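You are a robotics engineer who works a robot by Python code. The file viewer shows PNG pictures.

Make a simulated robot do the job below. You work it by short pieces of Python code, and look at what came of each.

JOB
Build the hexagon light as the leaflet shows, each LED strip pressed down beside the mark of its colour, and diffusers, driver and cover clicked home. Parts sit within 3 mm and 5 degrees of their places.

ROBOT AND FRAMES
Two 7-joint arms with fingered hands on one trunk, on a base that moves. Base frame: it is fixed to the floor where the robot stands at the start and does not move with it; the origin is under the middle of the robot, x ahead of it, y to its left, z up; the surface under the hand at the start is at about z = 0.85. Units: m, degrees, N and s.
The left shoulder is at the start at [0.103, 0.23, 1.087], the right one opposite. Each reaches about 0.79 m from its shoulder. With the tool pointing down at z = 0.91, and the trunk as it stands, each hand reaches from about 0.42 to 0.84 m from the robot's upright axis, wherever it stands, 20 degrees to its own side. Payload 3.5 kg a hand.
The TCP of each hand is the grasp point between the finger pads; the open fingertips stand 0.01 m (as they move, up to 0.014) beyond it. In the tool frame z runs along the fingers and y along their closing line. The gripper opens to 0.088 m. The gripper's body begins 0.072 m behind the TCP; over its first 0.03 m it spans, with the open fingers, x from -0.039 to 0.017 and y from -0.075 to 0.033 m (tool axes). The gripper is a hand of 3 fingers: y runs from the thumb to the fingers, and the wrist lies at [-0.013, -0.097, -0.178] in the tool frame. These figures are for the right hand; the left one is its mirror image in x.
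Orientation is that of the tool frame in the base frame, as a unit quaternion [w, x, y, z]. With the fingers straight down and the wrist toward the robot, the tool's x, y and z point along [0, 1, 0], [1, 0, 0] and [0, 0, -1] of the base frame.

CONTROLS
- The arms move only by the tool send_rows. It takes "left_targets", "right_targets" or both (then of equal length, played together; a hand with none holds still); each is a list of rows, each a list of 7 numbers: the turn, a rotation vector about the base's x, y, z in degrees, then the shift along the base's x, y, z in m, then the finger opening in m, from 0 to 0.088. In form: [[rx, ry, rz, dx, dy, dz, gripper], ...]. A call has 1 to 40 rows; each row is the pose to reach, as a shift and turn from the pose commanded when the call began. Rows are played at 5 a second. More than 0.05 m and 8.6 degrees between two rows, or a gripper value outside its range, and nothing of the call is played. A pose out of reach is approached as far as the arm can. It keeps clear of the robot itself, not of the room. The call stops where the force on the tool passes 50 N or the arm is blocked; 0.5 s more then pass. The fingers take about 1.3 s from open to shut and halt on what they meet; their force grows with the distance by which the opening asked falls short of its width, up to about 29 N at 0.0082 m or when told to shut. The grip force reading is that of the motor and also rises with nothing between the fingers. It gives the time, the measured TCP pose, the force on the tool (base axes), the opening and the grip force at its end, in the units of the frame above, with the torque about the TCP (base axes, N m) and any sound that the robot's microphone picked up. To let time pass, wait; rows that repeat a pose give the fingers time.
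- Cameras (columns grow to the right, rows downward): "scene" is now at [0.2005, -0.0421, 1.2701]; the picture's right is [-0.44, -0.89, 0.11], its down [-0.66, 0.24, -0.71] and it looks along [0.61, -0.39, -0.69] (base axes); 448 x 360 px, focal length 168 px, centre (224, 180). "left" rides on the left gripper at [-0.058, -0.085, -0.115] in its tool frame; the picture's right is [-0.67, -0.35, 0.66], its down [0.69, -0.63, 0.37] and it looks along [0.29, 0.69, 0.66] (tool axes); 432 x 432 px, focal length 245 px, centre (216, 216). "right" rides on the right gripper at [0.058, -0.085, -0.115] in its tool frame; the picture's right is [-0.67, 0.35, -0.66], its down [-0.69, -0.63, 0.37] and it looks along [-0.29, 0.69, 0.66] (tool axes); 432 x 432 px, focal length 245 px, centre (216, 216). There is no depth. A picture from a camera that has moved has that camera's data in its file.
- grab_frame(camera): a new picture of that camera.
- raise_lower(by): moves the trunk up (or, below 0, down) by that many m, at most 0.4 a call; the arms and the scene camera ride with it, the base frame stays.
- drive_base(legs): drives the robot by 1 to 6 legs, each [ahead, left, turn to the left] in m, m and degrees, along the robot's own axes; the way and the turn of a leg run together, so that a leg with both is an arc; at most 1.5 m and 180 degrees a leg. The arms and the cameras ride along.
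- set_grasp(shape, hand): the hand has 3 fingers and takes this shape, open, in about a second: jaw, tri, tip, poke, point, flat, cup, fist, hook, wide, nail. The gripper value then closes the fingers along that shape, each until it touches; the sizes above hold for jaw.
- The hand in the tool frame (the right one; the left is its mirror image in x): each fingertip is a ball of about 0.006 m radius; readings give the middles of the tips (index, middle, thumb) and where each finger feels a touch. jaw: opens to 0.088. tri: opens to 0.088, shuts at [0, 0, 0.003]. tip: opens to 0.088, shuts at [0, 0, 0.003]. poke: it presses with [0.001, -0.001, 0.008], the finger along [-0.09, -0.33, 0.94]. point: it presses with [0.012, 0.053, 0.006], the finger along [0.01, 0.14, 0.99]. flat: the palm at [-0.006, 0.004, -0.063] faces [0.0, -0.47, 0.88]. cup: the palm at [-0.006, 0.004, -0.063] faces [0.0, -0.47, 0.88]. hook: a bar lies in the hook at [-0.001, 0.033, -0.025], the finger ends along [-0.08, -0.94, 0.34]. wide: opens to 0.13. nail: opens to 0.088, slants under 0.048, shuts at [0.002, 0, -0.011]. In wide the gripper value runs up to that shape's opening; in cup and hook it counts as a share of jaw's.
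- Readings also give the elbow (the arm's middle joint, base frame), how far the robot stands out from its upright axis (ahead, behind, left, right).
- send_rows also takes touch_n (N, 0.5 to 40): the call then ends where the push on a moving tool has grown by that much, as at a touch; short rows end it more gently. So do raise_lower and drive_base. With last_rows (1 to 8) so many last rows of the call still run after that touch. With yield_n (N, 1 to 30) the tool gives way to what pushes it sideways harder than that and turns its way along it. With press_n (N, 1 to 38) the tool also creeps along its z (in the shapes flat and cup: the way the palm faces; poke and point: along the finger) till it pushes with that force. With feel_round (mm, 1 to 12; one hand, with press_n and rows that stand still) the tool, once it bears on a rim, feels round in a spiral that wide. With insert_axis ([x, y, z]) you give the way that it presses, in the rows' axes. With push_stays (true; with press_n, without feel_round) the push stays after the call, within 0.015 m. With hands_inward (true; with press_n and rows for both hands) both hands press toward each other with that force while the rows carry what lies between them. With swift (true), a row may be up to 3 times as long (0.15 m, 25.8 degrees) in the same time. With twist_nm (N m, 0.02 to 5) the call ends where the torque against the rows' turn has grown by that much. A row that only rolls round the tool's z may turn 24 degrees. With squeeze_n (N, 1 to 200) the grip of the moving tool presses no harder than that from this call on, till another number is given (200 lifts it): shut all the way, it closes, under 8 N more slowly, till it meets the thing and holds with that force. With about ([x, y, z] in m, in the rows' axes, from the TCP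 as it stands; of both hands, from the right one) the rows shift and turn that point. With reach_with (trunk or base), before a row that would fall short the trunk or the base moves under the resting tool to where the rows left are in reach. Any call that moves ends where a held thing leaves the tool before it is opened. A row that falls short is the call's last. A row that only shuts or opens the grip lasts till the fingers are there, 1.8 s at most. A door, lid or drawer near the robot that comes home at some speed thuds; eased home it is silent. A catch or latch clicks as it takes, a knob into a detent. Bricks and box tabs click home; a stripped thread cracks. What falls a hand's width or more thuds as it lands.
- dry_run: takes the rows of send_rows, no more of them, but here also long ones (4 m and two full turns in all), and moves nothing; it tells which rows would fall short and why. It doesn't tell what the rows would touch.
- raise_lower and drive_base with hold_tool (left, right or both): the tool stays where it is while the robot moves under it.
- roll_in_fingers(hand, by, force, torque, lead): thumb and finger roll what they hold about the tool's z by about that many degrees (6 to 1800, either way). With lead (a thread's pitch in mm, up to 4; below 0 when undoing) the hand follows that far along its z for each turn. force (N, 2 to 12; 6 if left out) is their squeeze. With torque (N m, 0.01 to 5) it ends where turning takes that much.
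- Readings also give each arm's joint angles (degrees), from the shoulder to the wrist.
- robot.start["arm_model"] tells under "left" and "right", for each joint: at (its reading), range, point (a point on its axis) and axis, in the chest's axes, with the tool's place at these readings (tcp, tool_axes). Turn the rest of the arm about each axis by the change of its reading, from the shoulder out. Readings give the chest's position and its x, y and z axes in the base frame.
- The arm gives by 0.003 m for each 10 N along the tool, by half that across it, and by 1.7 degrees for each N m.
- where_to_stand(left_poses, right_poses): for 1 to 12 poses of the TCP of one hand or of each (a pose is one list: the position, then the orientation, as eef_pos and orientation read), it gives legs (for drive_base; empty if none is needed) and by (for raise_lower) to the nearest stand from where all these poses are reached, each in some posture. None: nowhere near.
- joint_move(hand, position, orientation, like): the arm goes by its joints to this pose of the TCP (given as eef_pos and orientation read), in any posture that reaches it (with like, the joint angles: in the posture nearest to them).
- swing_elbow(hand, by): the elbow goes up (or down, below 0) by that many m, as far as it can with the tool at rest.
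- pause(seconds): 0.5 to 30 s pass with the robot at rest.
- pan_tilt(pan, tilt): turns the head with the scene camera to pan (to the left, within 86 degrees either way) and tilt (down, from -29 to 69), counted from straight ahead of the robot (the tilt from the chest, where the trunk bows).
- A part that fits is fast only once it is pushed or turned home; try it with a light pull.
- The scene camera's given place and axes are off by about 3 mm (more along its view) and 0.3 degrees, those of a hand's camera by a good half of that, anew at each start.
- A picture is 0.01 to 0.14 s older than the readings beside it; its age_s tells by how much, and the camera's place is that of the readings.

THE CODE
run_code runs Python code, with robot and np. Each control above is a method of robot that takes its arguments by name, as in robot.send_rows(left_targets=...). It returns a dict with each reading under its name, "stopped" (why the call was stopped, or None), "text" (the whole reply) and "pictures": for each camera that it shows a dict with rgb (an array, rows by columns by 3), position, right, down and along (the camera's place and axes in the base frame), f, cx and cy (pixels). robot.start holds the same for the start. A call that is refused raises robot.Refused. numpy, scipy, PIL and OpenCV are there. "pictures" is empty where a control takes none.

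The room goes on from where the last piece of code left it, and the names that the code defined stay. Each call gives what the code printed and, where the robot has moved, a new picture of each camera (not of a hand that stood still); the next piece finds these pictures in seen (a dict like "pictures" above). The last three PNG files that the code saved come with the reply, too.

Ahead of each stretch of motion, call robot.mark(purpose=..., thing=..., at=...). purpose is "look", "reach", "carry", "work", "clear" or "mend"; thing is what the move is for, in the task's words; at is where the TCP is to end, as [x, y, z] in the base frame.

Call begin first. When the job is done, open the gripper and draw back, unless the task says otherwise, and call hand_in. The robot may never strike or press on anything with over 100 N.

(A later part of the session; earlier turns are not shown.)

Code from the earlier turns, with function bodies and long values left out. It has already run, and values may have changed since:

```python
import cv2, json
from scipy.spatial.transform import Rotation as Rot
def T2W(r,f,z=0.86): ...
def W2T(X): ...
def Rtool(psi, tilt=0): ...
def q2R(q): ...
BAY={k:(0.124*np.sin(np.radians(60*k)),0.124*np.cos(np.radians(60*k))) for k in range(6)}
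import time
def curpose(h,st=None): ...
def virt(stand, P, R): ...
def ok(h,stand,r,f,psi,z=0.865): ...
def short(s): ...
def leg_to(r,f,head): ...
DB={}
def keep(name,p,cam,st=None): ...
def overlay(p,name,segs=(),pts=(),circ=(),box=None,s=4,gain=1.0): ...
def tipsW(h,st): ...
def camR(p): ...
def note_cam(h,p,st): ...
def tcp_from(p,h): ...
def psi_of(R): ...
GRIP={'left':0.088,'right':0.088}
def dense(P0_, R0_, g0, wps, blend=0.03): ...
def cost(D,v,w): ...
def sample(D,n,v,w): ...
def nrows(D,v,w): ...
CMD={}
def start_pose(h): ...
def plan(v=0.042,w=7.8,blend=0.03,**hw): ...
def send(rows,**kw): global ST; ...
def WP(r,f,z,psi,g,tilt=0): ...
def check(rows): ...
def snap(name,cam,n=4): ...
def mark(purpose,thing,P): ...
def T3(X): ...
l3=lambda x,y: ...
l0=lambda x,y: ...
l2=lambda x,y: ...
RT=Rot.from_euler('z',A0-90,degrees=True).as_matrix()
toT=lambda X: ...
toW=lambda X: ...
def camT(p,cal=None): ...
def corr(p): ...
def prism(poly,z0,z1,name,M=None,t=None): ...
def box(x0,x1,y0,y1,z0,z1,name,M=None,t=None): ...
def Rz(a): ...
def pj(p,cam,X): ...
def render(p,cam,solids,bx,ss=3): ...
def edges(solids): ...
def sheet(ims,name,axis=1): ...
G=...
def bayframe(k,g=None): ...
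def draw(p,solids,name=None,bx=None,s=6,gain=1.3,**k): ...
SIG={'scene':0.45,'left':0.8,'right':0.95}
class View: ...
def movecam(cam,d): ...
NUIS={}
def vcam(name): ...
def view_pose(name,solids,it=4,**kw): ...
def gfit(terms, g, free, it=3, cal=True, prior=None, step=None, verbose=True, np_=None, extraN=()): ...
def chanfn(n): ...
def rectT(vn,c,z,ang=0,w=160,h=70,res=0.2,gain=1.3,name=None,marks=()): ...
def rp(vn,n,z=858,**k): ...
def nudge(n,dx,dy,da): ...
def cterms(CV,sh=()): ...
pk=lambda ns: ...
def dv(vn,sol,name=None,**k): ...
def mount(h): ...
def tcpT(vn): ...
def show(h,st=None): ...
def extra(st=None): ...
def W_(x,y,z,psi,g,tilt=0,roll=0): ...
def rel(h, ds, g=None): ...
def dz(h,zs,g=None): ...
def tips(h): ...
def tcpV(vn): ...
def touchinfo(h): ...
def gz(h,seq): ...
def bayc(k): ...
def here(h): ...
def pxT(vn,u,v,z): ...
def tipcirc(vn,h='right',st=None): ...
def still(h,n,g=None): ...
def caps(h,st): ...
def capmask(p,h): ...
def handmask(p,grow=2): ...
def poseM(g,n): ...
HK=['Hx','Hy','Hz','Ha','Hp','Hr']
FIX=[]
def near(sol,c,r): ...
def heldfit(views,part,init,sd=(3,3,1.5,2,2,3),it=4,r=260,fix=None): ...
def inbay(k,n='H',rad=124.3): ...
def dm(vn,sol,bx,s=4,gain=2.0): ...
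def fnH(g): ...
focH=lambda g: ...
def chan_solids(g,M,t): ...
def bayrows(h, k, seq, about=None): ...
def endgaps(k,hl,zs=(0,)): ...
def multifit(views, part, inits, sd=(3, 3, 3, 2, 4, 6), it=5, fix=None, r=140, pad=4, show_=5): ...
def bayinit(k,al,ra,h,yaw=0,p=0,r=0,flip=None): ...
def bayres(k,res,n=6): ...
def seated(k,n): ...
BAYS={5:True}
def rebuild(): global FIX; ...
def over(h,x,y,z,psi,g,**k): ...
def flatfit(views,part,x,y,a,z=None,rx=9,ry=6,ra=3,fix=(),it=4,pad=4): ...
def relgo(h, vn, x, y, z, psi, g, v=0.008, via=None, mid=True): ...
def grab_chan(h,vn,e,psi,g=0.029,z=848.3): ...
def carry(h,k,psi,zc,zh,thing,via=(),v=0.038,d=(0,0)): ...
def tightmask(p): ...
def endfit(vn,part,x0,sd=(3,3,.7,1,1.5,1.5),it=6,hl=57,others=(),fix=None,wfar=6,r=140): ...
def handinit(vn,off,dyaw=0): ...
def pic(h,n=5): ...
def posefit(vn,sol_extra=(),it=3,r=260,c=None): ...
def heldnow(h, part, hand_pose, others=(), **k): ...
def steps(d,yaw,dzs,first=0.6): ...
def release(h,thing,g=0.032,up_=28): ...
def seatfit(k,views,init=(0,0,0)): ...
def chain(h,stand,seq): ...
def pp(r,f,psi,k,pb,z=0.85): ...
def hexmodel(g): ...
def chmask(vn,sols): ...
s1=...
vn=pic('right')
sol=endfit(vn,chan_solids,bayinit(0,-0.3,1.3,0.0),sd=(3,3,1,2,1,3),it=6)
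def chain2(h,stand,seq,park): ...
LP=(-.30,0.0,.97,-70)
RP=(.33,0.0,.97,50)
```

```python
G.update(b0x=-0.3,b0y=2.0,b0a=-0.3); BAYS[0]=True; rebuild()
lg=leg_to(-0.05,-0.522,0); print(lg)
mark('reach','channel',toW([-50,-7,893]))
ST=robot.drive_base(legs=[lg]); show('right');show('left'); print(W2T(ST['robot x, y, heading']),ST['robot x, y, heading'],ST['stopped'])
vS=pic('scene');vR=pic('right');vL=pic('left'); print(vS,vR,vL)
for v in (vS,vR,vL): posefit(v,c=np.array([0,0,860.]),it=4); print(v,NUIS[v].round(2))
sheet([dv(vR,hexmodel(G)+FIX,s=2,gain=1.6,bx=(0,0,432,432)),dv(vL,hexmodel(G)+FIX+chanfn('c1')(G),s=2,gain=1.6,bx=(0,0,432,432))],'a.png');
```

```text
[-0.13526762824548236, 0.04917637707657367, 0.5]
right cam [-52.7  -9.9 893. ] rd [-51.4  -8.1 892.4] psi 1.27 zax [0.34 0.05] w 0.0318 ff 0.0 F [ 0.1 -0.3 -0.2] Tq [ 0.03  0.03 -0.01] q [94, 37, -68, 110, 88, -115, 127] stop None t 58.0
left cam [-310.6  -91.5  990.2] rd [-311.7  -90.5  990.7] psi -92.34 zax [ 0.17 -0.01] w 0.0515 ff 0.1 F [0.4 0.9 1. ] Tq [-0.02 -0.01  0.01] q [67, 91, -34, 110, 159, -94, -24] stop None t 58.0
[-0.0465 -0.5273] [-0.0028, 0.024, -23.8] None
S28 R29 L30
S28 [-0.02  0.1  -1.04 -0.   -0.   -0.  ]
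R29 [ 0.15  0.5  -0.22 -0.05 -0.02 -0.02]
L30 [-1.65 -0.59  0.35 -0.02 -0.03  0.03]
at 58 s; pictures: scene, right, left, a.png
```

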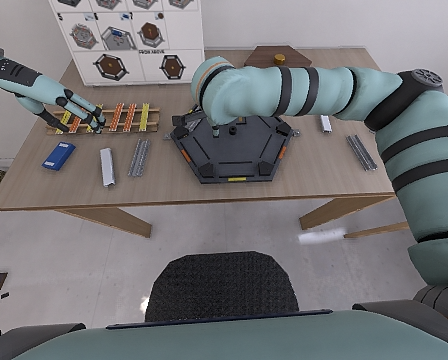

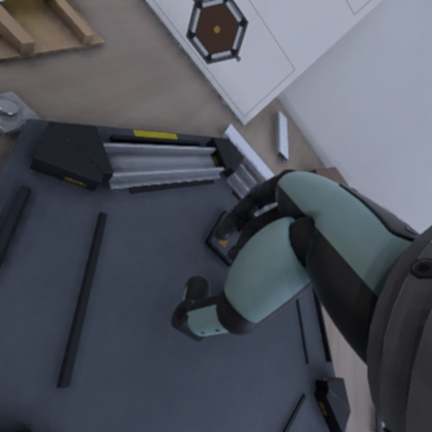

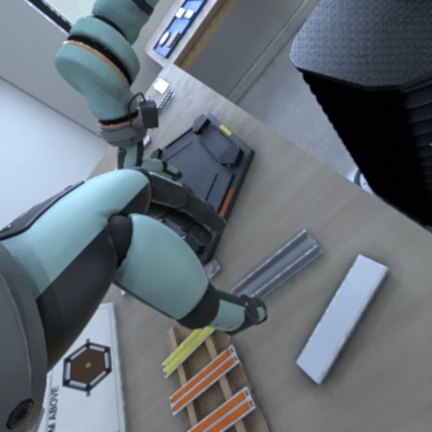

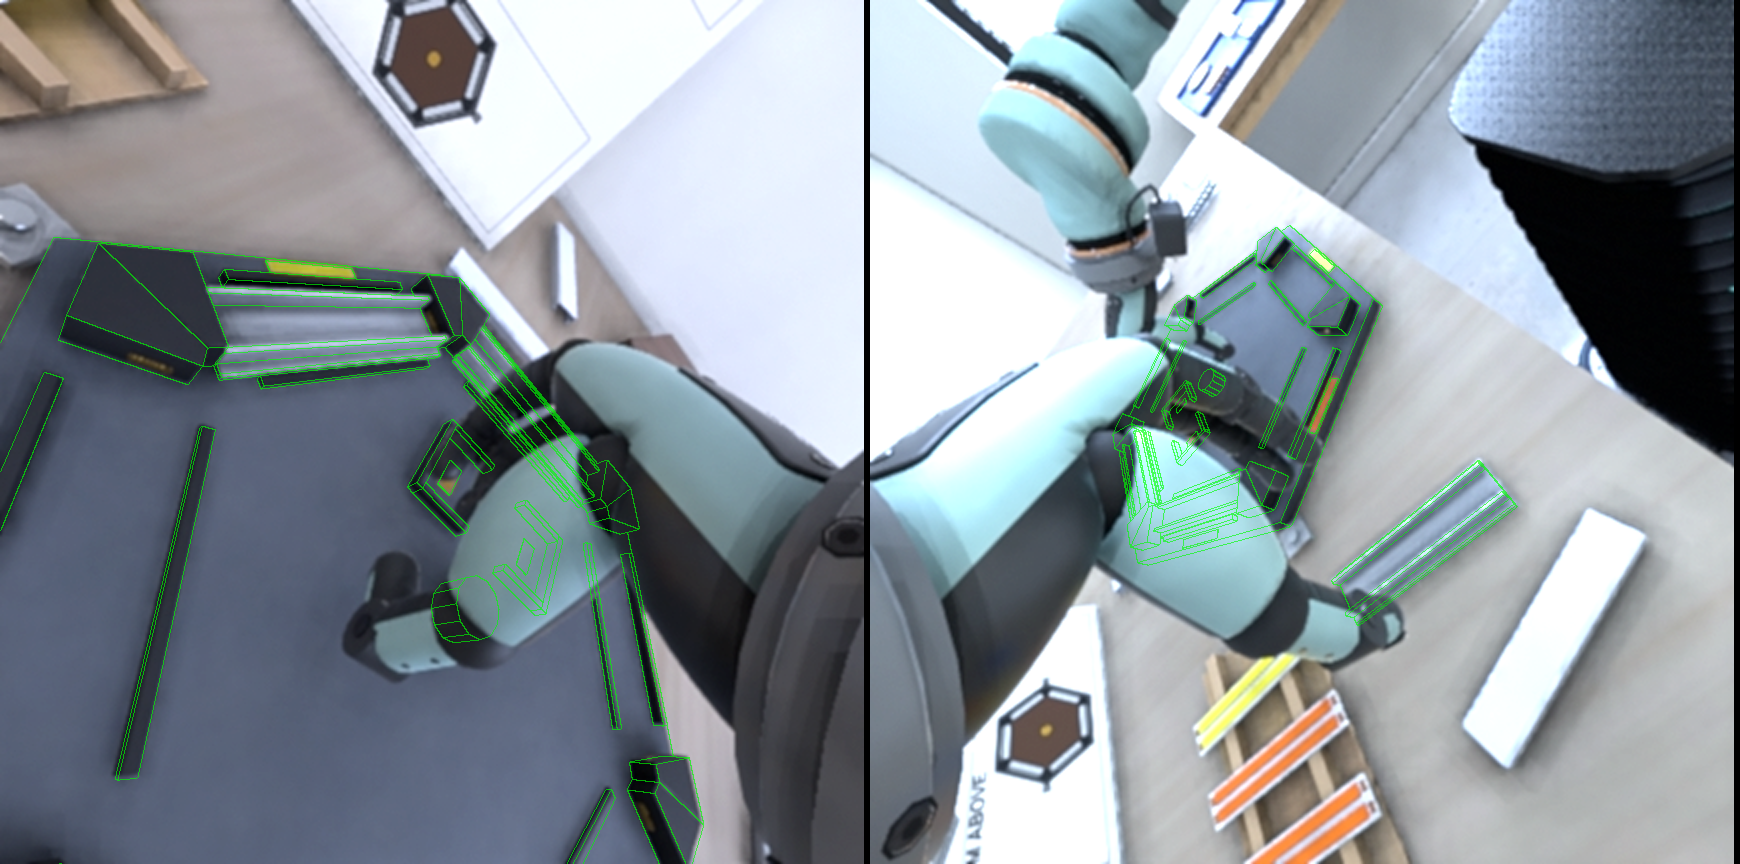

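```python
mark('reach','channel',toW([G['c1x'],G['c1y'],847]))
ST=robot.set_grasp(shape='nail',hand='left'); GRIP['left']=0.088
P,a=here('right')
rows=plan(right=[W_(60,-10,897,-8,0.032),over('right',G['c3x'],G['c3y'],897,G['c3a'],0.030),over('right',G['c3x'],G['c3y'],866,G['c3a'],0.029)],
          left=[over('left',G['c1x'],G['c1y'],900,G['c1a']-180,0.036),over('left',G['c1x'],G['c1y'],866,G['c1a']-180,0.029)])
o=check(rows)
if 'every row' in o['text']:
    mark('reach','channel',toW([G['c3x'],G['c3y'],847]))
    send(rows); print(ST['left_fingertips'],ST['right_fingertips'])
    vR=pic('right');vL=pic('left')
    e3,s3=flatfit([vR],chan_solids,G['c3x'],G['c3y'],G['c3a'],rx=6,ry=4,ra=2)
    posefit(vL,c=np.array([0,0,860.]),it=3); print(NUIS[vL].round(2))
    e1,s1=flatfit([vL],chan_solids,G['c1x'],G['c1y'],G['c1a'],rx=6,ry=4,ra=2)
    sheet([dv(vR,s3,s=5),dv(vL,s1,s=5)],'a.png'); print(tcpV(vR)[0],tcpV(vL)[0])
```

```text
15 rows; every row is in reach
right cam [475.5 -31.  866.6] rd [474.8 -30.3 865.8] psi -40.09 zax [0.19 0.29] w 0.0295 ff 0.0 F [-0.5  1.2  0.6] Tq [-0.02 -0.02  0.04] q [59, 108, -61, 109, 79, -63, 95] stop None t 63.0
left cam [-259.9  -66.2  867. ] rd [-260.3  -67.6  866. ] psi -93.98 zax [-0.24  0.24] w 0.029 ff 0.1 F [-0.2 -0.4 -0.1] Tq [-0.01 -0.    0.  ] q [59, 75, -40, 111, 136, -83, -28] stop None t 63.0
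[[-0.0013, 0.0201, -0.01], [0.0078, -0.0029, -0.0403], [-0.0016, -0.0218, -0.0109]] [[0.0009, 0.0213, -0.0106], [-0.0078, -0.0035, -0.0394], [0.001, -0.0215, -0.0121]]
fit [474.44 -29.17 -40.85] last [ 0. -0.  0.] rms [6.4]
[-0.42 -1.23 -1.23  0.02  0.08  0.02]
fit [-261.97  -70.79   86.13] last [-0.    0.01  0.  ] rms [5.4]
[475.5173 -30.9642 866.5306] [-259.9128  -67.2981  868.4213]
at 63 s; pictures: scene, right, left, a.png
```

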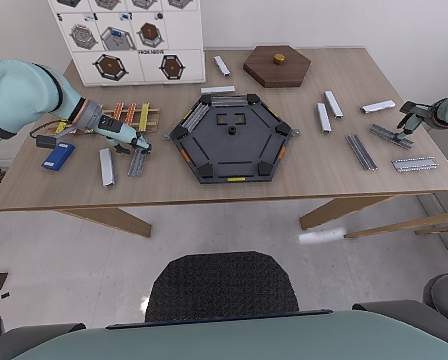

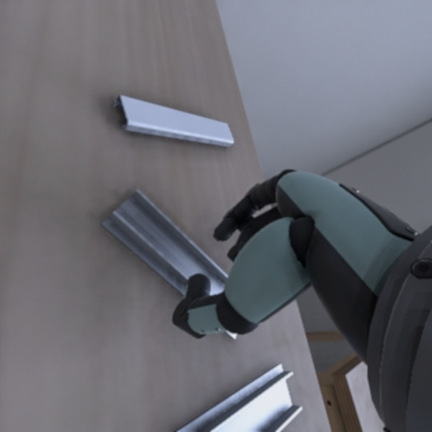

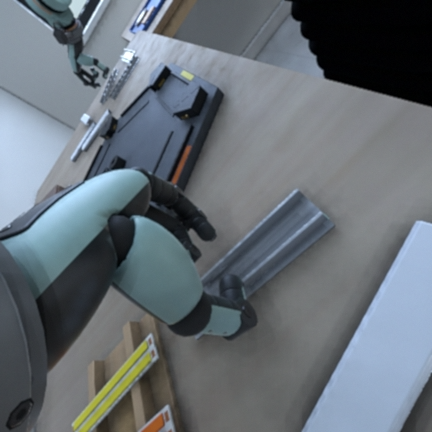

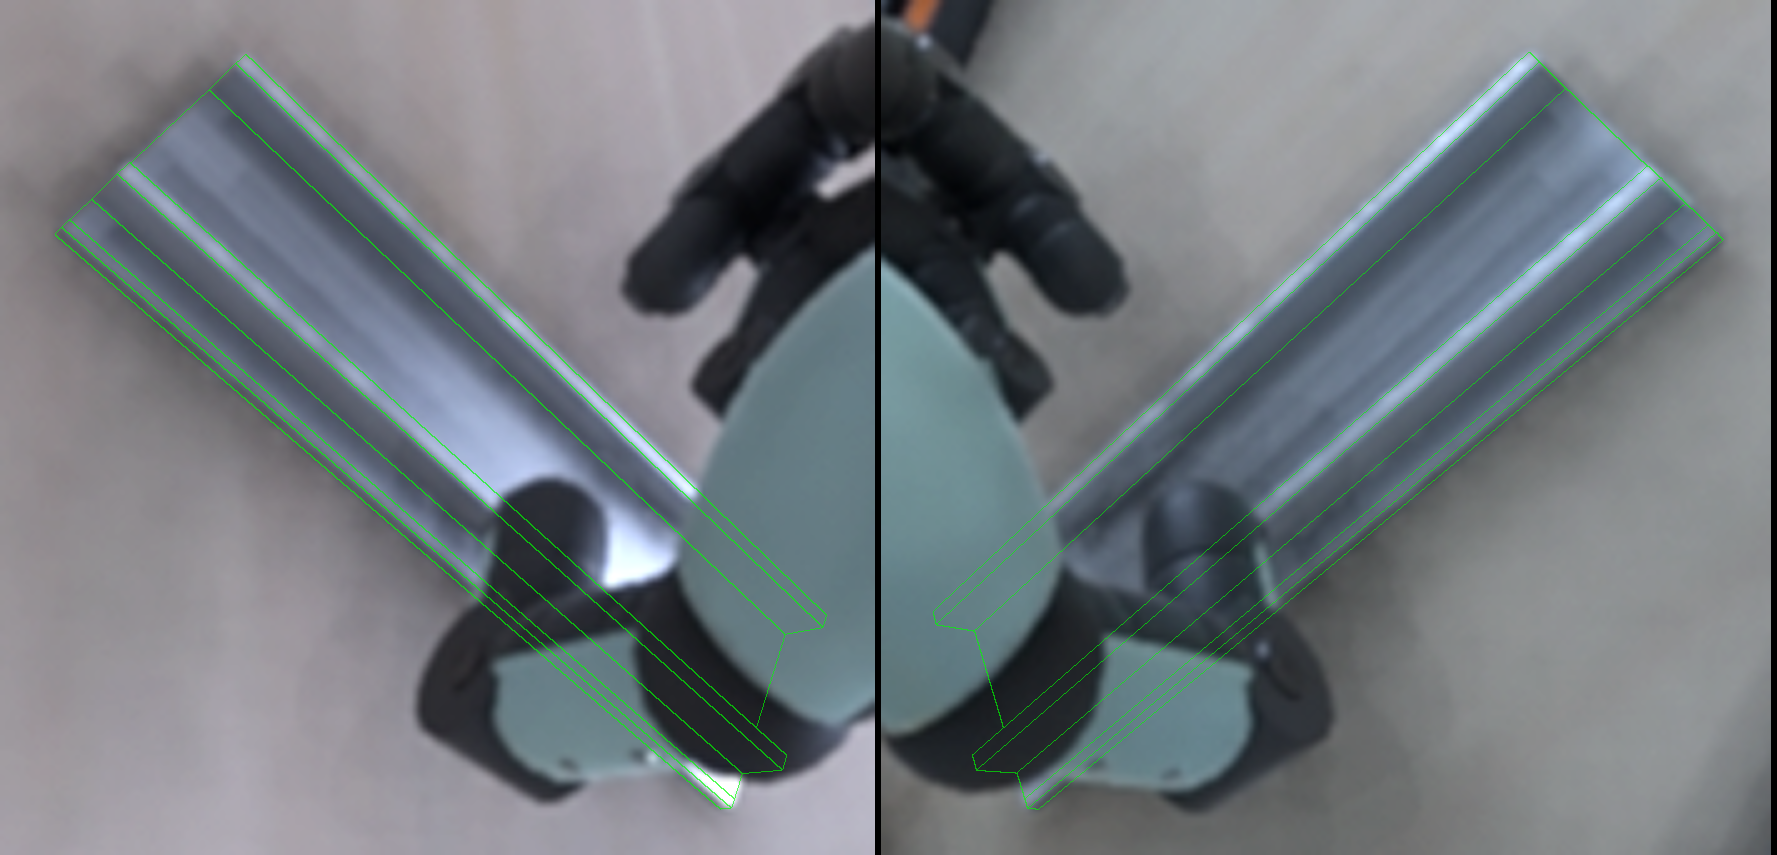

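```python
SG={'right':1,'left':-1}
def carry(h,k,psi,zc,zh,thing,via=(),v=0.038,d=(0,0),roll=0,b=None):
    P,a=here(h); b=bayc(k) if b is None else b; b=b+Rz(psi)@[d[0],d[1],0]
    lift=dz(h,[3,9]); CMD[h]=(toW(P+[0,0,9]),start_pose(h)[1])
    try: rows=plan(v=v,blend=0.02,**{h:[W_(P[0],P[1],zc,a,0)]+list(via)+[over(h,b[0],b[1],zc+2,psi,0,roll=roll),over(h,b[0],b[1],zh+4,psi,0,roll=roll)]})
    finally: CMD.pop(h)
    R_=np.array(rows[h+'_targets']); R_[:,5]+=0.009; last=R_[-1].copy(); l1=last.copy(); l1[5]-=.003; last[5]-=.004
    rows={h+'_targets':lift[h+'_targets']+R_.tolist()+[l1.tolist(),last.tolist()]}
    o=check(rows)
    if 'every row' not in o['text']: return False
    mark('carry',thing,toW([b[0],b[1],zh-16])); send(rows); return ST['stopped'] is None
def gripok(h,lo=0.018,hi=0.0245):
    t=ST.get(h+'_touch'); return t is not None and t[0] is not None and t[2] is not None and lo<ST[h+'_width']<hi
SDH=(3,3,.06,1,1.2,.6)
vL1=vL
grab_chan('right',vR,e3,e3[2])
if gripok('right') and carry('right',1,-60,888,877.5,'channel',d=(1.3,0),roll=-3):
    vn,sol,hp=heldnow('right',chan_solids,((1.2,-.4,-2.4),0,-3,0),sd=SDH); d,da=inbay(1); endgaps(1,57)
    dv(vn,sol,'a.png',s=5,gain=1.8,bx=(90,155,290,350));
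```

```text
right cam [476.  -27.2 847.8] rd [475.4 -25.6 846.2] psi -41.00 zax [-0.   -0.38] w 0.0295 ff 0.1 F [-0.5 -0.7  0.4] Tq [ 0.02 -0.04 -0.02] q [58, 105, -62, 107, 77, -63, 96] stop None t 64.3
right cam [474.8 -27.1 847.5] rd [474.7 -26.1 845.9] psi -40.96 zax [ 0.04 -0.35] w 0.0247 ff 5.0 F [0.5 0.6 3.1] Tq [-0.03 -0.    0.03] q [57, 105, -62, 107, 77, -63, 96] stop None t 66.1
    {'left_mean force': [-0.03, 0.02, 0.01], 'right_mean force': [-0.19, 0.2, 2.62], 'right_touch': [[-0.002, 0.0144, -0.0055], None, [0.0011, -0.0155, -0.0093]]}
   tips [[0.002, 0.018, -0.0095], [-0.0067, -0.0027, -0.0439], [0.0006, -0.0182, -0.0112]]
at 66 s; pictures: scene, right
```

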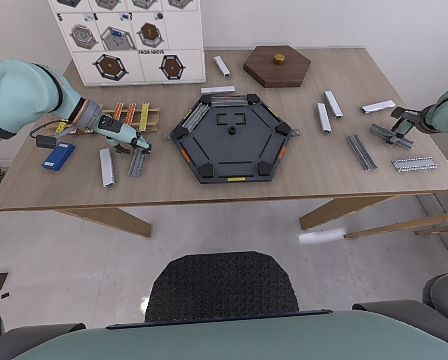

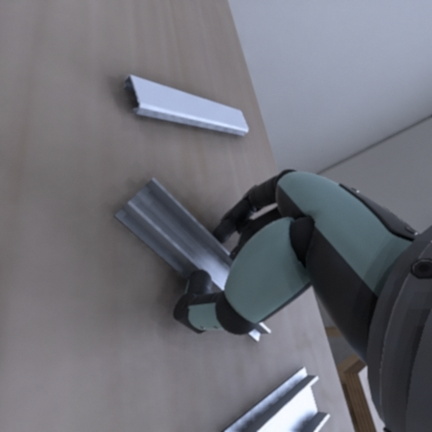

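```python
send(gz('right',[(0.3,0.0),(0.4,0.0),(0.4,0.0)])); print(ST['right_fingertips'])
if gripok('right',hi=0.0235) and carry('right',1,-60,888,877.5,'channel',d=(1.3,0),roll=-3):
    vn,sol,hp=heldnow('right',chan_solids,((1.2,-.4,-2.4),0,-3,0),sd=SDH); d,da=inbay(1); endgaps(1,57)
    dv(vn,sol,'a.png',s=5,gain=1.8,bx=(90,155,290,350));
```

```text
right cam [474.4 -27.3 847.7] rd [474.2 -26.3 846.1] psi -40.95 zax [ 0.03 -0.38] w 0.0243 ff 4.8 F [-0.3  0.3  0. ] Tq [-0.02  0.02 -0.01] q [57, 105, -62, 107, 77, -63, 97] stop None t 66.8
    {'right_touch': [[-0.0021, 0.0154, -0.0056], None, [0.0011, -0.0144, -0.0106]]}
[[0.002, 0.018, -0.0095], [-0.0068, -0.0036, -0.0473], [0.0021, -0.0192, -0.012]]
at 67 s; pictures: scene
```

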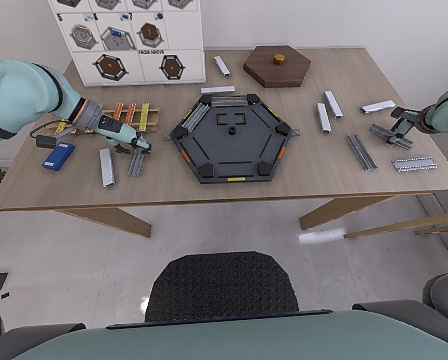

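```python
def toolrows(h,seq):
    # seq of (dx,dy along the tool's level axes, dz up, grip)
    P,a=here(h); M=Rz(a); return {h+'_targets':[[0.,0.,0.]+[float(v) for v in RT@M@np.array([-s[0],s[1],s[2]],float)/1000]+[float(s[3])] for s in seq]}
mark('mend','channel',toW([474,-28,847]))
send(toolrows('right',[(0,-0.5,1,0.028),(0,-1.2,2.6,0.028),(0,-1.2,2.6,0.0245)]))
send(gz('right',[(-1,0.0245)]*3+[(-1,0.0)]),press_n=3,squeeze_n=5); print(ST['right_fingertips'])
```

```text
right cam [474.  -27.8 849.2] rd [473.6 -27.5 849. ] psi -40.97 zax [ 0.04 -0.32] w 0.0243 ff 0.0 F [-0.3 -0.1  0.1] Tq [ 0.05  0.02 -0.01] q [58, 106, -62, 108, 77, -63, 97] stop None t 68.0
right cam [474.9 -28.6 846.8] rd [474.2 -27.2 846.5] psi -40.90 zax [ 0.02 -0.36] w 0.0204 ff 4.9 F [ 0.9 -1.   2. ] Tq [-0.02  0.    0.02] q [57, 106, -62, 108, 77, -63, 97] stop None t 69.7
    {'left_mean force': [0.13, -0.01, -0.01], 'right_mean force': [-0.05, -0.36, 2.97], 'right_touch': [[0.0035, 0.012, -0.0086], None, [0.001, -0.0118, -0.0112]]}
[[0.0016, 0.0157, -0.011], [-0.0066, -0.0038, -0.0442], [0.0023, -0.0174, -0.0112]]
at 70 s; pictures: scene, right
```

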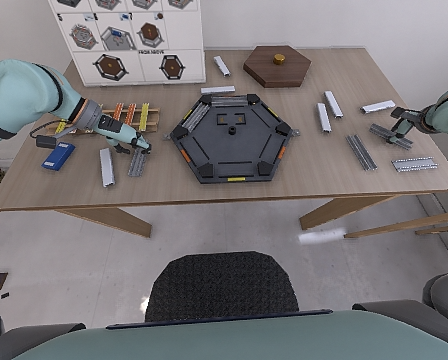

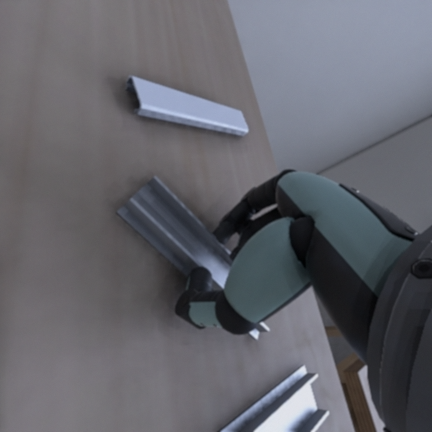

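```python
def grab_chan(h,vn,e,psi):
    rows=relgo(h,vn,e[0],e[1],849.6,psi,0.029,v=0.006,via=860); r=rows[h+'_targets']; r.append(r[-1][:6]+[0.0245]); send(rows)
    send(gz(h,[(-1.2,0.0245)]*3+[(-1.2,0.0)]),press_n=3,squeeze_n=5)
if gripok('right',hi=0.0235) and carry('right',1,-60,888,877.5,'channel',d=(1.3,0),roll=-3):
    vn,sol,hp=heldnow('right',chan_solids,((1.2,-.4,-2.4),0,-3,0),sd=SDH); d,da=inbay(1); endgaps(1,57)
    dv(vn,sol,'a.png',s=5,gain=1.8,bx=(90,155,290,350));
```

```text
17 rows; every row is in reach
right cam [108.3  60.4 877.3] rd [108.3  62.4 877.7] psi -60.09 zax [ 1.41 -2.49] w 0.0198 ff 5.0 F [0.2 0.4 0.5] Tq [ 0.07 -0.01  0.  ] q [106, 45, -89, 90, 116, -127, 170] stop None t 74.0
    {'right_touch': [[0.0018, 0.0121, -0.0119], None, [0.0018, -0.0115, -0.0112]]}
   in hand [ 2.29 -0.87 -2.41] yaw 0.85 last [-0.03 -0.05 -0.01  0.    0.11 -0.12] sd [0.13 0.13 0.06 0.16 0.21 0.41]
   tcp [107.62  60.14 877.87] nuis [-0.55  0.38 -0.95  0.08  0.2  -0.21]
bay 1 along -0.46 radial -0.45 above plate 19.51 yaw 0.91 pitch 0.06 roll 0.07
   ends (along,radial,height): [[-57.45, -1.35, 19.57], [56.53, 0.45, 19.45]]
at 74 s; pictures: scene, right, a.png
```

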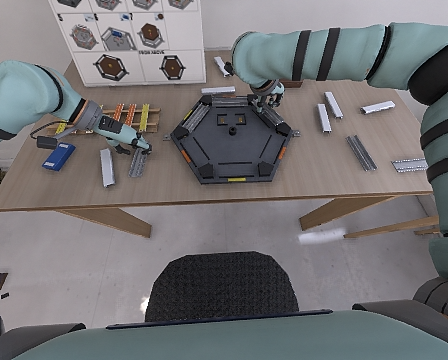

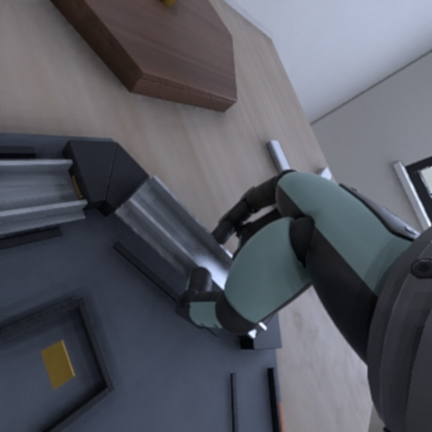

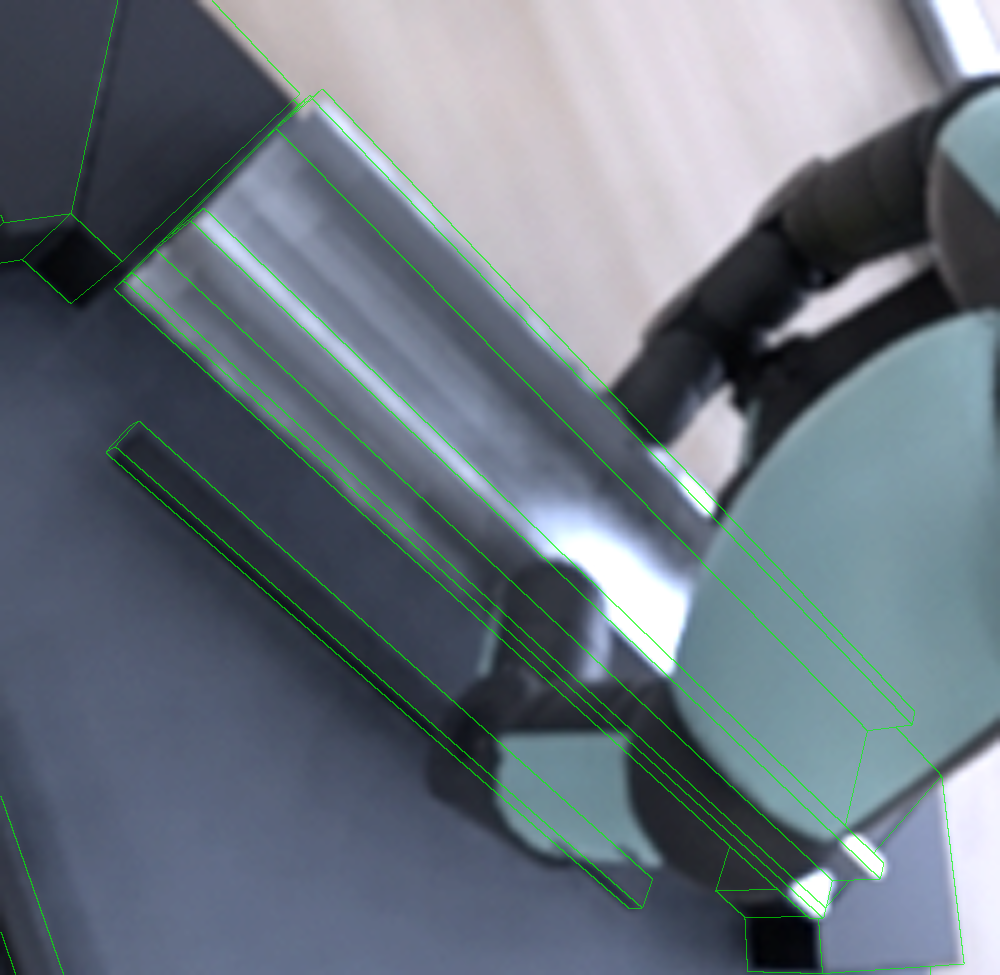

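```python
def tooltilt(vn):
    P,R=tcpV(vn); a=psi_of(RT@R); M=Rz(a).T@R@np.diag([-1,1,-1.]); e=Rot.from_matrix(M).as_euler('YX',degrees=True); return e
SDH=(3,3,.04,1.5,.05,.1)
tp=tooltilt(vn); print(tp)
x0=handinit(vn,(2.2,-.4,-2.4),-0.5); x0[4:]=tp
sol=endfit(vn,chan_solids,x0,sd=SDH,it=6); inbay(1); endgaps(1,57)
vS=pic('scene'); posefit(vS,c=np.array([0,0,860.]))
sheet([dv(vn,sol,s=5,gain=1.3,bx=(90,155,290,350)),dv(vS,sol,s=14,gain=1.3,bx=(240,85,300,145))],'a.png');
```

```text
Traceback (most recent call last):
  File "code64", line 5, in <module>
    tp=tooltilt(vn); print(tp)
  File "code64", line 3, in tooltilt
    P,R=tcpV(vn); a=psi_of(RT@R); M=Rz(a).T@R@np.diag([-1,1,-1.]); e=Rot.from_matrix(M).as_euler('YX',degrees=True); return e
                                                                     ~~~~~~~~~~~~~~~~~~~~~~~~~~~^^^^^^^^^^^^^^^^^^^
ValueError: Expected 3 axes, got YX.
at 74 s; pictures: none, as the robot has not moved
```

```python
def tooltilt(vn):
    P,R=tcpV(vn); a=psi_of(RT@R); M=Rz(a).T@R@np.diag([-1,1,-1.]); return Rot.from_matrix(M).as_euler('ZYX',degrees=True)[1:]
tp=tooltilt(vn); print(tp)
x0=handinit(vn,(2.2,-.4,-2.4),-0.5); x0[4:]=tp
sol=endfit(vn,chan_solids,x0,sd=SDH,it=6); inbay(1); endgaps(1,57)
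vS=pic('scene'); posefit(vS,c=np.array([0,0,860.]))
sheet([dv(vn,sol,s=5,gain=1.3,bx=(90,155,290,350)),dv(vS,sol,s=14,gain=1.3,bx=(240,85,300,145))],'a.png');
```

```text
[-3.1068  0.1034]
   in hand [ 1.74 -0.67 -2.36] yaw -1.20 last [-0.03 -0.01  0.   -0.03 -0.   -0.01] sd [0.13 0.17 0.04 0.11 0.05 0.1 ]
bay 1 along 0.09 radial -0.24 above plate 19.49 yaw -1.14 pitch -3.09 roll 0.11
   ends (along,radial,height): [[-56.81, 0.89, 16.41], [57.0, -1.38, 22.56]]
at 74 s; pictures: a.png
```

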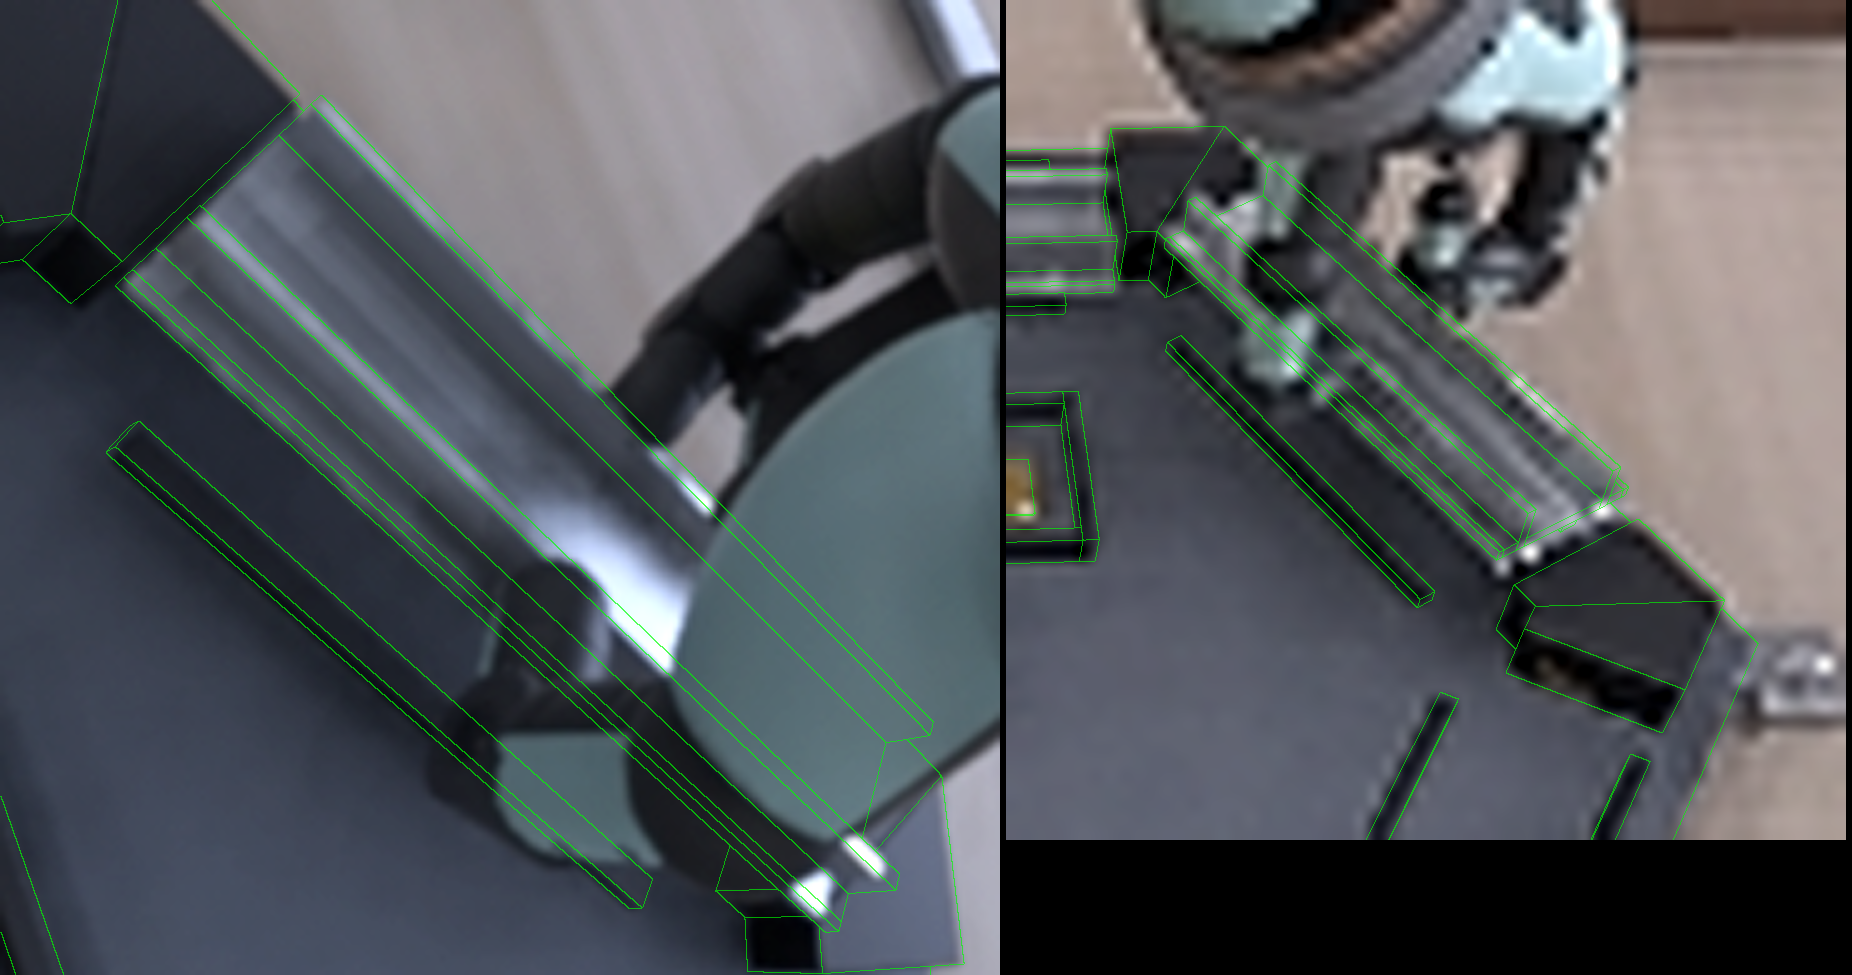

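```python
SDH=(3,3,.05,1.5,1.5,.3)
hp=((2.2,-.7,-2.4),0.6,-0.3,0.0)
send(bayrows('right',1,steps((0.35,0.3),-0.6,[-2.5,-5,-7.5,-10,-12])),touch_n=4)
vn,sol,hp=heldnow('right',chan_solids,hp,sd=SDH); d,da=inbay(1); endgaps(1,57)
dv(vn,sol,'a.png',s=5,gain=1.5,bx=(90,155,290,350));
```

```text
right cam [108.6  60.  865.4] rd [108.2  61.  865.8] psi -60.47 zax [ 1.43 -2.64] w 0.0198 ff 5.3 F [ 0.2 -0.1  0.3] Tq [-0.04  0.01  0.  ] q [105, 44, -89, 90, 114, -126, 171] stop None t 75.5
    {'right_touch': [[0.0021, 0.0117, -0.0096], None, [0.0025, -0.0125, -0.0113]]}
   in hand [ 2.41 -1.23 -2.4 ] yaw 0.83 last [ 0.01 -0.    0.01  0.01  0.03  0.01] sd [0.09 0.13 0.05 0.14 0.19 0.23]
   tcp [108.38  59.79 865.39] nuis [-0.16  0.73 -0.24  0.17  0.07  0.15]
bay 1 along 0.10 radial -0.30 above plate 7.01 yaw 0.38 pitch 0.50 roll -0.74
   ends (along,radial,height): [[-56.9, -0.68, 7.51], [57.09, 0.08, 6.52]]
at 76 s; pictures: scene, right, a.png
```

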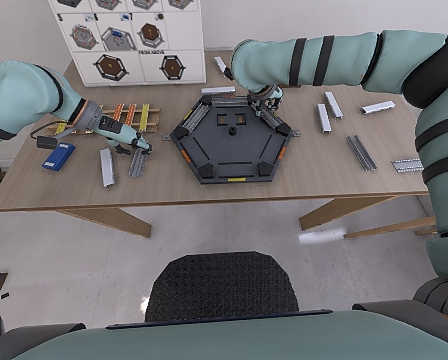

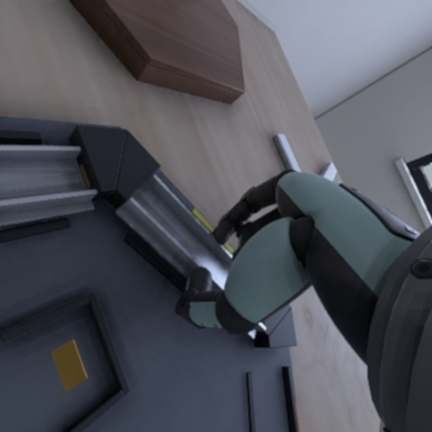

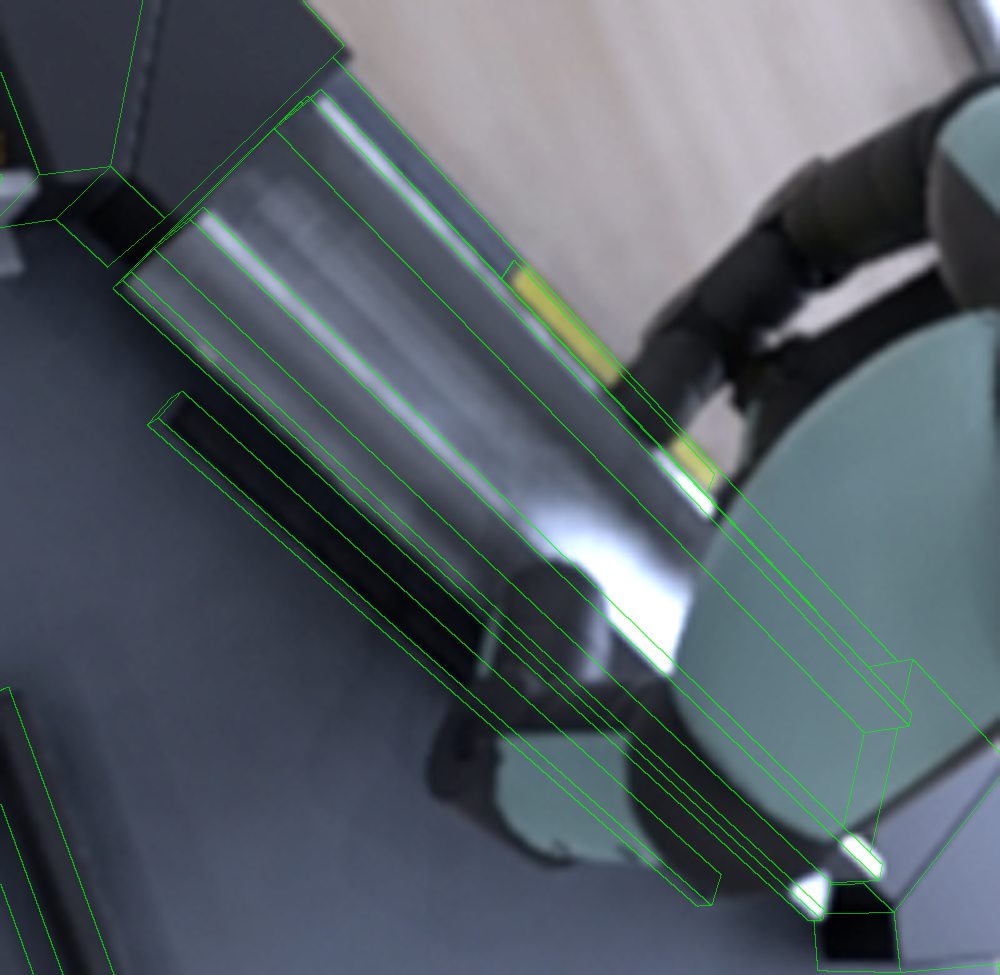

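```python
class ViewB(View):
    def __init__(s,p,solids,blur=0,**k):
        if blur:
            q=dict(p); q['hmask']=handmask(p); q['rgb']=cv2.GaussianBlur(p['rgb'].astype(np.float32),(0,0),blur); p=q
        View.__init__(s,p,solids,**k); s.sig=np.hypot(SIG[p['cam']],blur)
def posefit(vn,sol_extra=(),it=None,r=230,c=None,masksol=None,sched=((3,1),(3,1),(1.5,2),(1.5,2),(0,2),(0,2))):
    p=DB[vn]; c=tcpV(vn)[0] if c is None else c
    base=near(hexmodel(G)+FIX,c,r); mk=None
    if len(sol_extra):
        lab,_=render(p,vcam(vn),list(sol_extra),(0,0)+p['rgb'].shape[1::-1],1); mk=cv2.dilate((lab>0).astype(np.uint8),np.ones((11,11),np.uint8))>0
    d=NUIS.get(vn,np.zeros(6)).copy(); pr=np.diag(1/np.array([1.2,1.2,1.2,.1,.1,.1])**2); c0=camT(p)
    for blur,ss in sched:
        v=ViewB(p,base,blur=blur,cam=movecam(c0,d),pad=5+int(blur),ss=ss,hp=4+2*blur,mask=mk)
        if not v.ok: return
        def build(dd):
            e=d.copy()
            for k in dd: e[k]+=dd[k]
            return movecam(c0,e),base
        u=(0.5+0.25*blur)*np.linalg.norm(c-c0[0])/p['f']*1.2
        Hh,g=v.normal(build,range(6),[u,u,2*u,.15+.06*blur,.15+.06*blur,.3+.12*blur]); w=0.3
        stp=np.linalg.solve(w*Hh+pr,w*g-pr@d); d=d+1.25*stp
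    NUIS[vn]=d; return stp
def heldnow(h,part,hand_pose,others=(),vn=None,**k):
    vn=vn or pic(h); on=[pic(o) if o in('left','right','scene') else o for o in others]
    def init():
        x=handinit(vn,hand_pose[0],hand_pose[1]); x[4:]=hand_pose[2:]; return x
    def sol_():
        gg=dict(G); gg.update(zip(HK,init())); return part(gg,*poseM(gg,'H'))
    stp=posefit(vn,sol_())
    for o in on: posefit(o,sol_(),c=tcpV(vn)[0])
    sol=endfit(vn,part,init(),others=on,**k); P,R=tcpV(vn)
    hp=(R.T@(np.array([G['Hx'],G['Hy'],G['Hz']])-P),(G['Ha']-psi_of(RT@R)+90)%180-90,G['Hp'],G['Hr'])
    print('  ',vn,on,'tcp',P.round(2),'nuis',NUIS[vn].round(2),'last',stp.round(2)); return vn,sol,hp
t0=time.time(); NUIS[vn]=np.zeros(6)
vn,sol,hp=heldnow('right',chan_solids,hp,vn=vn,sd=SDH); d,da=inbay(1); endgaps(1,57); print(time.time()-t0)
dv(vn,sol,'a.png',s=3,gain=1.5,bx=(0,100,330,432));
```

```text
in hand [ 2.41 -1.2  -2.38] yaw 0.76 last [-0.01  0.02 -0.   -0.02 -0.03 -0.  ] sd [0.09 0.13 0.05 0.13 0.17 0.23]
   R35 [] tcp [105.7   60.53 867.28] nuis [-0.6  -0.59 -3.33 -0.03 -0.04 -0.02] last [-0.16 -0.16  0.09 -0.06  0.01  0.05]
bay 1 along -1.88 radial -2.22 above plate 8.89 yaw 0.33 pitch 0.39 roll -1.16
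   ends (along,radial,height): [[-58.88, -2.55, 9.27], [55.12, -1.9, 8.5]]
24.217609167099
at 76 s; pictures: a.png
```

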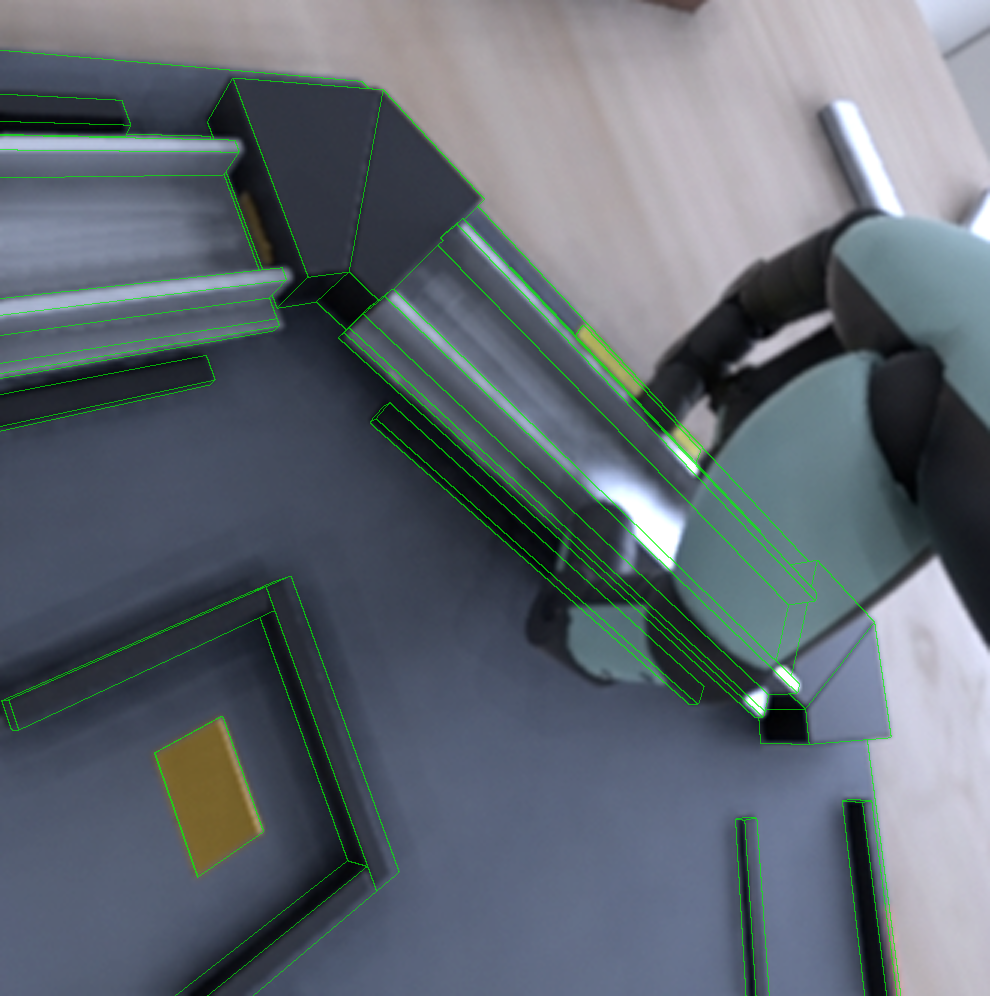

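```python
t0=time.time()
FIXALL=list(FIX); f5s=seated(5,'b5')(G); f0s=seated(0,'b0')(G)
def heldsol(vn,part=chan_solids):
    gg=dict(G); gg.update(zip(HK,handinit(vn,(1.5,0,-1.5)))); return part(gg,*poseM(gg,'H'))
jobs={'R0':([],[]),'R7':([],chanfn('c5')(G)),'R8':([],chanfn('c5')(G)),'R9':([],chanfn('c5')(G)),'R12':([],heldsol('R12')),'R14':([],heldsol('R14')),'R16':(f5s,[]),
      'R19':(f5s,heldsol('R19')),'R22':(f5s,heldsol('R22')),'R24':(f5s,heldsol('R24')),'R25':(f5s,f0s),'R27':(f5s,f0s),'R29':(FIXALL,[]),'R34':(FIXALL,heldsol('R34'))}
print([k for k in DB])
for vn_,(fx,mk_) in jobs.items():
    if vn_ not in DB or DB[vn_]['cam']!='right': print('skip',vn_); continue
    FIX=fx; stp=posefit(vn_,mk_,c=np.array([0,0,860.]) if vn_ in('R0',) else None,sched=((3,1),(1.5,2),(1.5,2),(0,2),(0,2))); print(vn_,NUIS[vn_].round(2),np.abs(stp).max().round(2),round(time.time()-t0))
FIX=FIXALL
```

```text
Traceback (most recent call last):
  File "code68", line 7, in <module>
    'R19':(f5s,heldsol('R19')),'R22':(f5s,heldsol('R22')),'R24':(f5s,heldsol('R24')),'R25':(f5s,f0s),'R27':(f5s,f0s),'R29':(FIXALL,[]),'R34':(FIXALL,heldsol('R34'))}
                                                                                                                                                     ~~~~~~~^^^^^^^
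  File "code68", line 5, in heldsol
    gg=dict(G); gg.update(zip(HK,handinit(vn,(1.5,0,-1.5)))); return part(gg,*poseM(gg,'H'))
                                 ~~~~~~~~^^^^^^^^^^^^^^^^^
  File "code47", line 34, in handinit
    P,R=tcpV(vn); c=P+R@np.array(off,float); return [c[0],c[1],c[2],psi_of(RT@R)+dyaw,0,0]
        ~~~~^^^^
  File "code24", line 9, in tcpV
    p=DB[vn]; h=p['cam']; t_,Rm=mount(h); c=CAL[h]; o,R=vcam(vn)
      ~~^^^^
KeyError: 'R34'
at 76 s; pictures: none, as the robot has not moved
```

```python
t0=time.time()
for vn_,fx in {'L0':[],'L2':[],'L3':[],'L8':[],'L19':f5s,'L30':FIXALL,'L32':FIXALL,'S0':[],'S1':[],'S2':[],'S3':[],'S28':FIXALL}.items():
    if vn_ not in DB: print('skip',vn_); continue
    FIX=fx; stp=posefit(vn_,[],c=np.array([0,0,860.]),sched=((1.5,2),(1.5,2),(0,3),(0,3),(0,3))); print(vn_,NUIS[vn_].round(2),np.abs(stp).max().round(2),round(time.time()-t0))
FIX=FIXALL
```

```text
L0 [ 0.47  0.26  0.01 -0.07  0.02 -0.04] 0.07 1
L2 [-0.53 -0.2  -0.3   0.06  0.03  0.03] 0.01 5
L3 [ 0.1   0.06  0.07  0.05 -0.01 -0.02] 0.1 10
L8 [-1.18 -0.29 -0.82  0.02 -0.06 -0.04] 0.09 15
L19 [-0.34 -0.28 -0.12  0.11 -0.07  0.05] 0.07 20
L30 [-1.74 -0.36  0.29  0.02 -0.03  0.02] 0.1 24
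L32 [-0.32 -1.64 -0.84  0.02  0.06 -0.02] 0.15 28
S0 [-0.3  -0.1  -0.12 -0.07 -0.04  0.01] 0.35 29
S1 [ 0.34 -0.54 -0.83 -0.04  0.    0.01] 0.21 31
S2 [-0.03 -0.61  0.06 -0.01 -0.03  0.  ] 0.06 33
S3 [-0.33 -0.45 -0.22 -0.01 -0.03 -0.02] 0.11 36
S28 [ 0.03 -0.15 -0.95 -0.03 -0.01  0.  ] 0.2 38
at 76 s; pictures: none, as the robot has not moved
```

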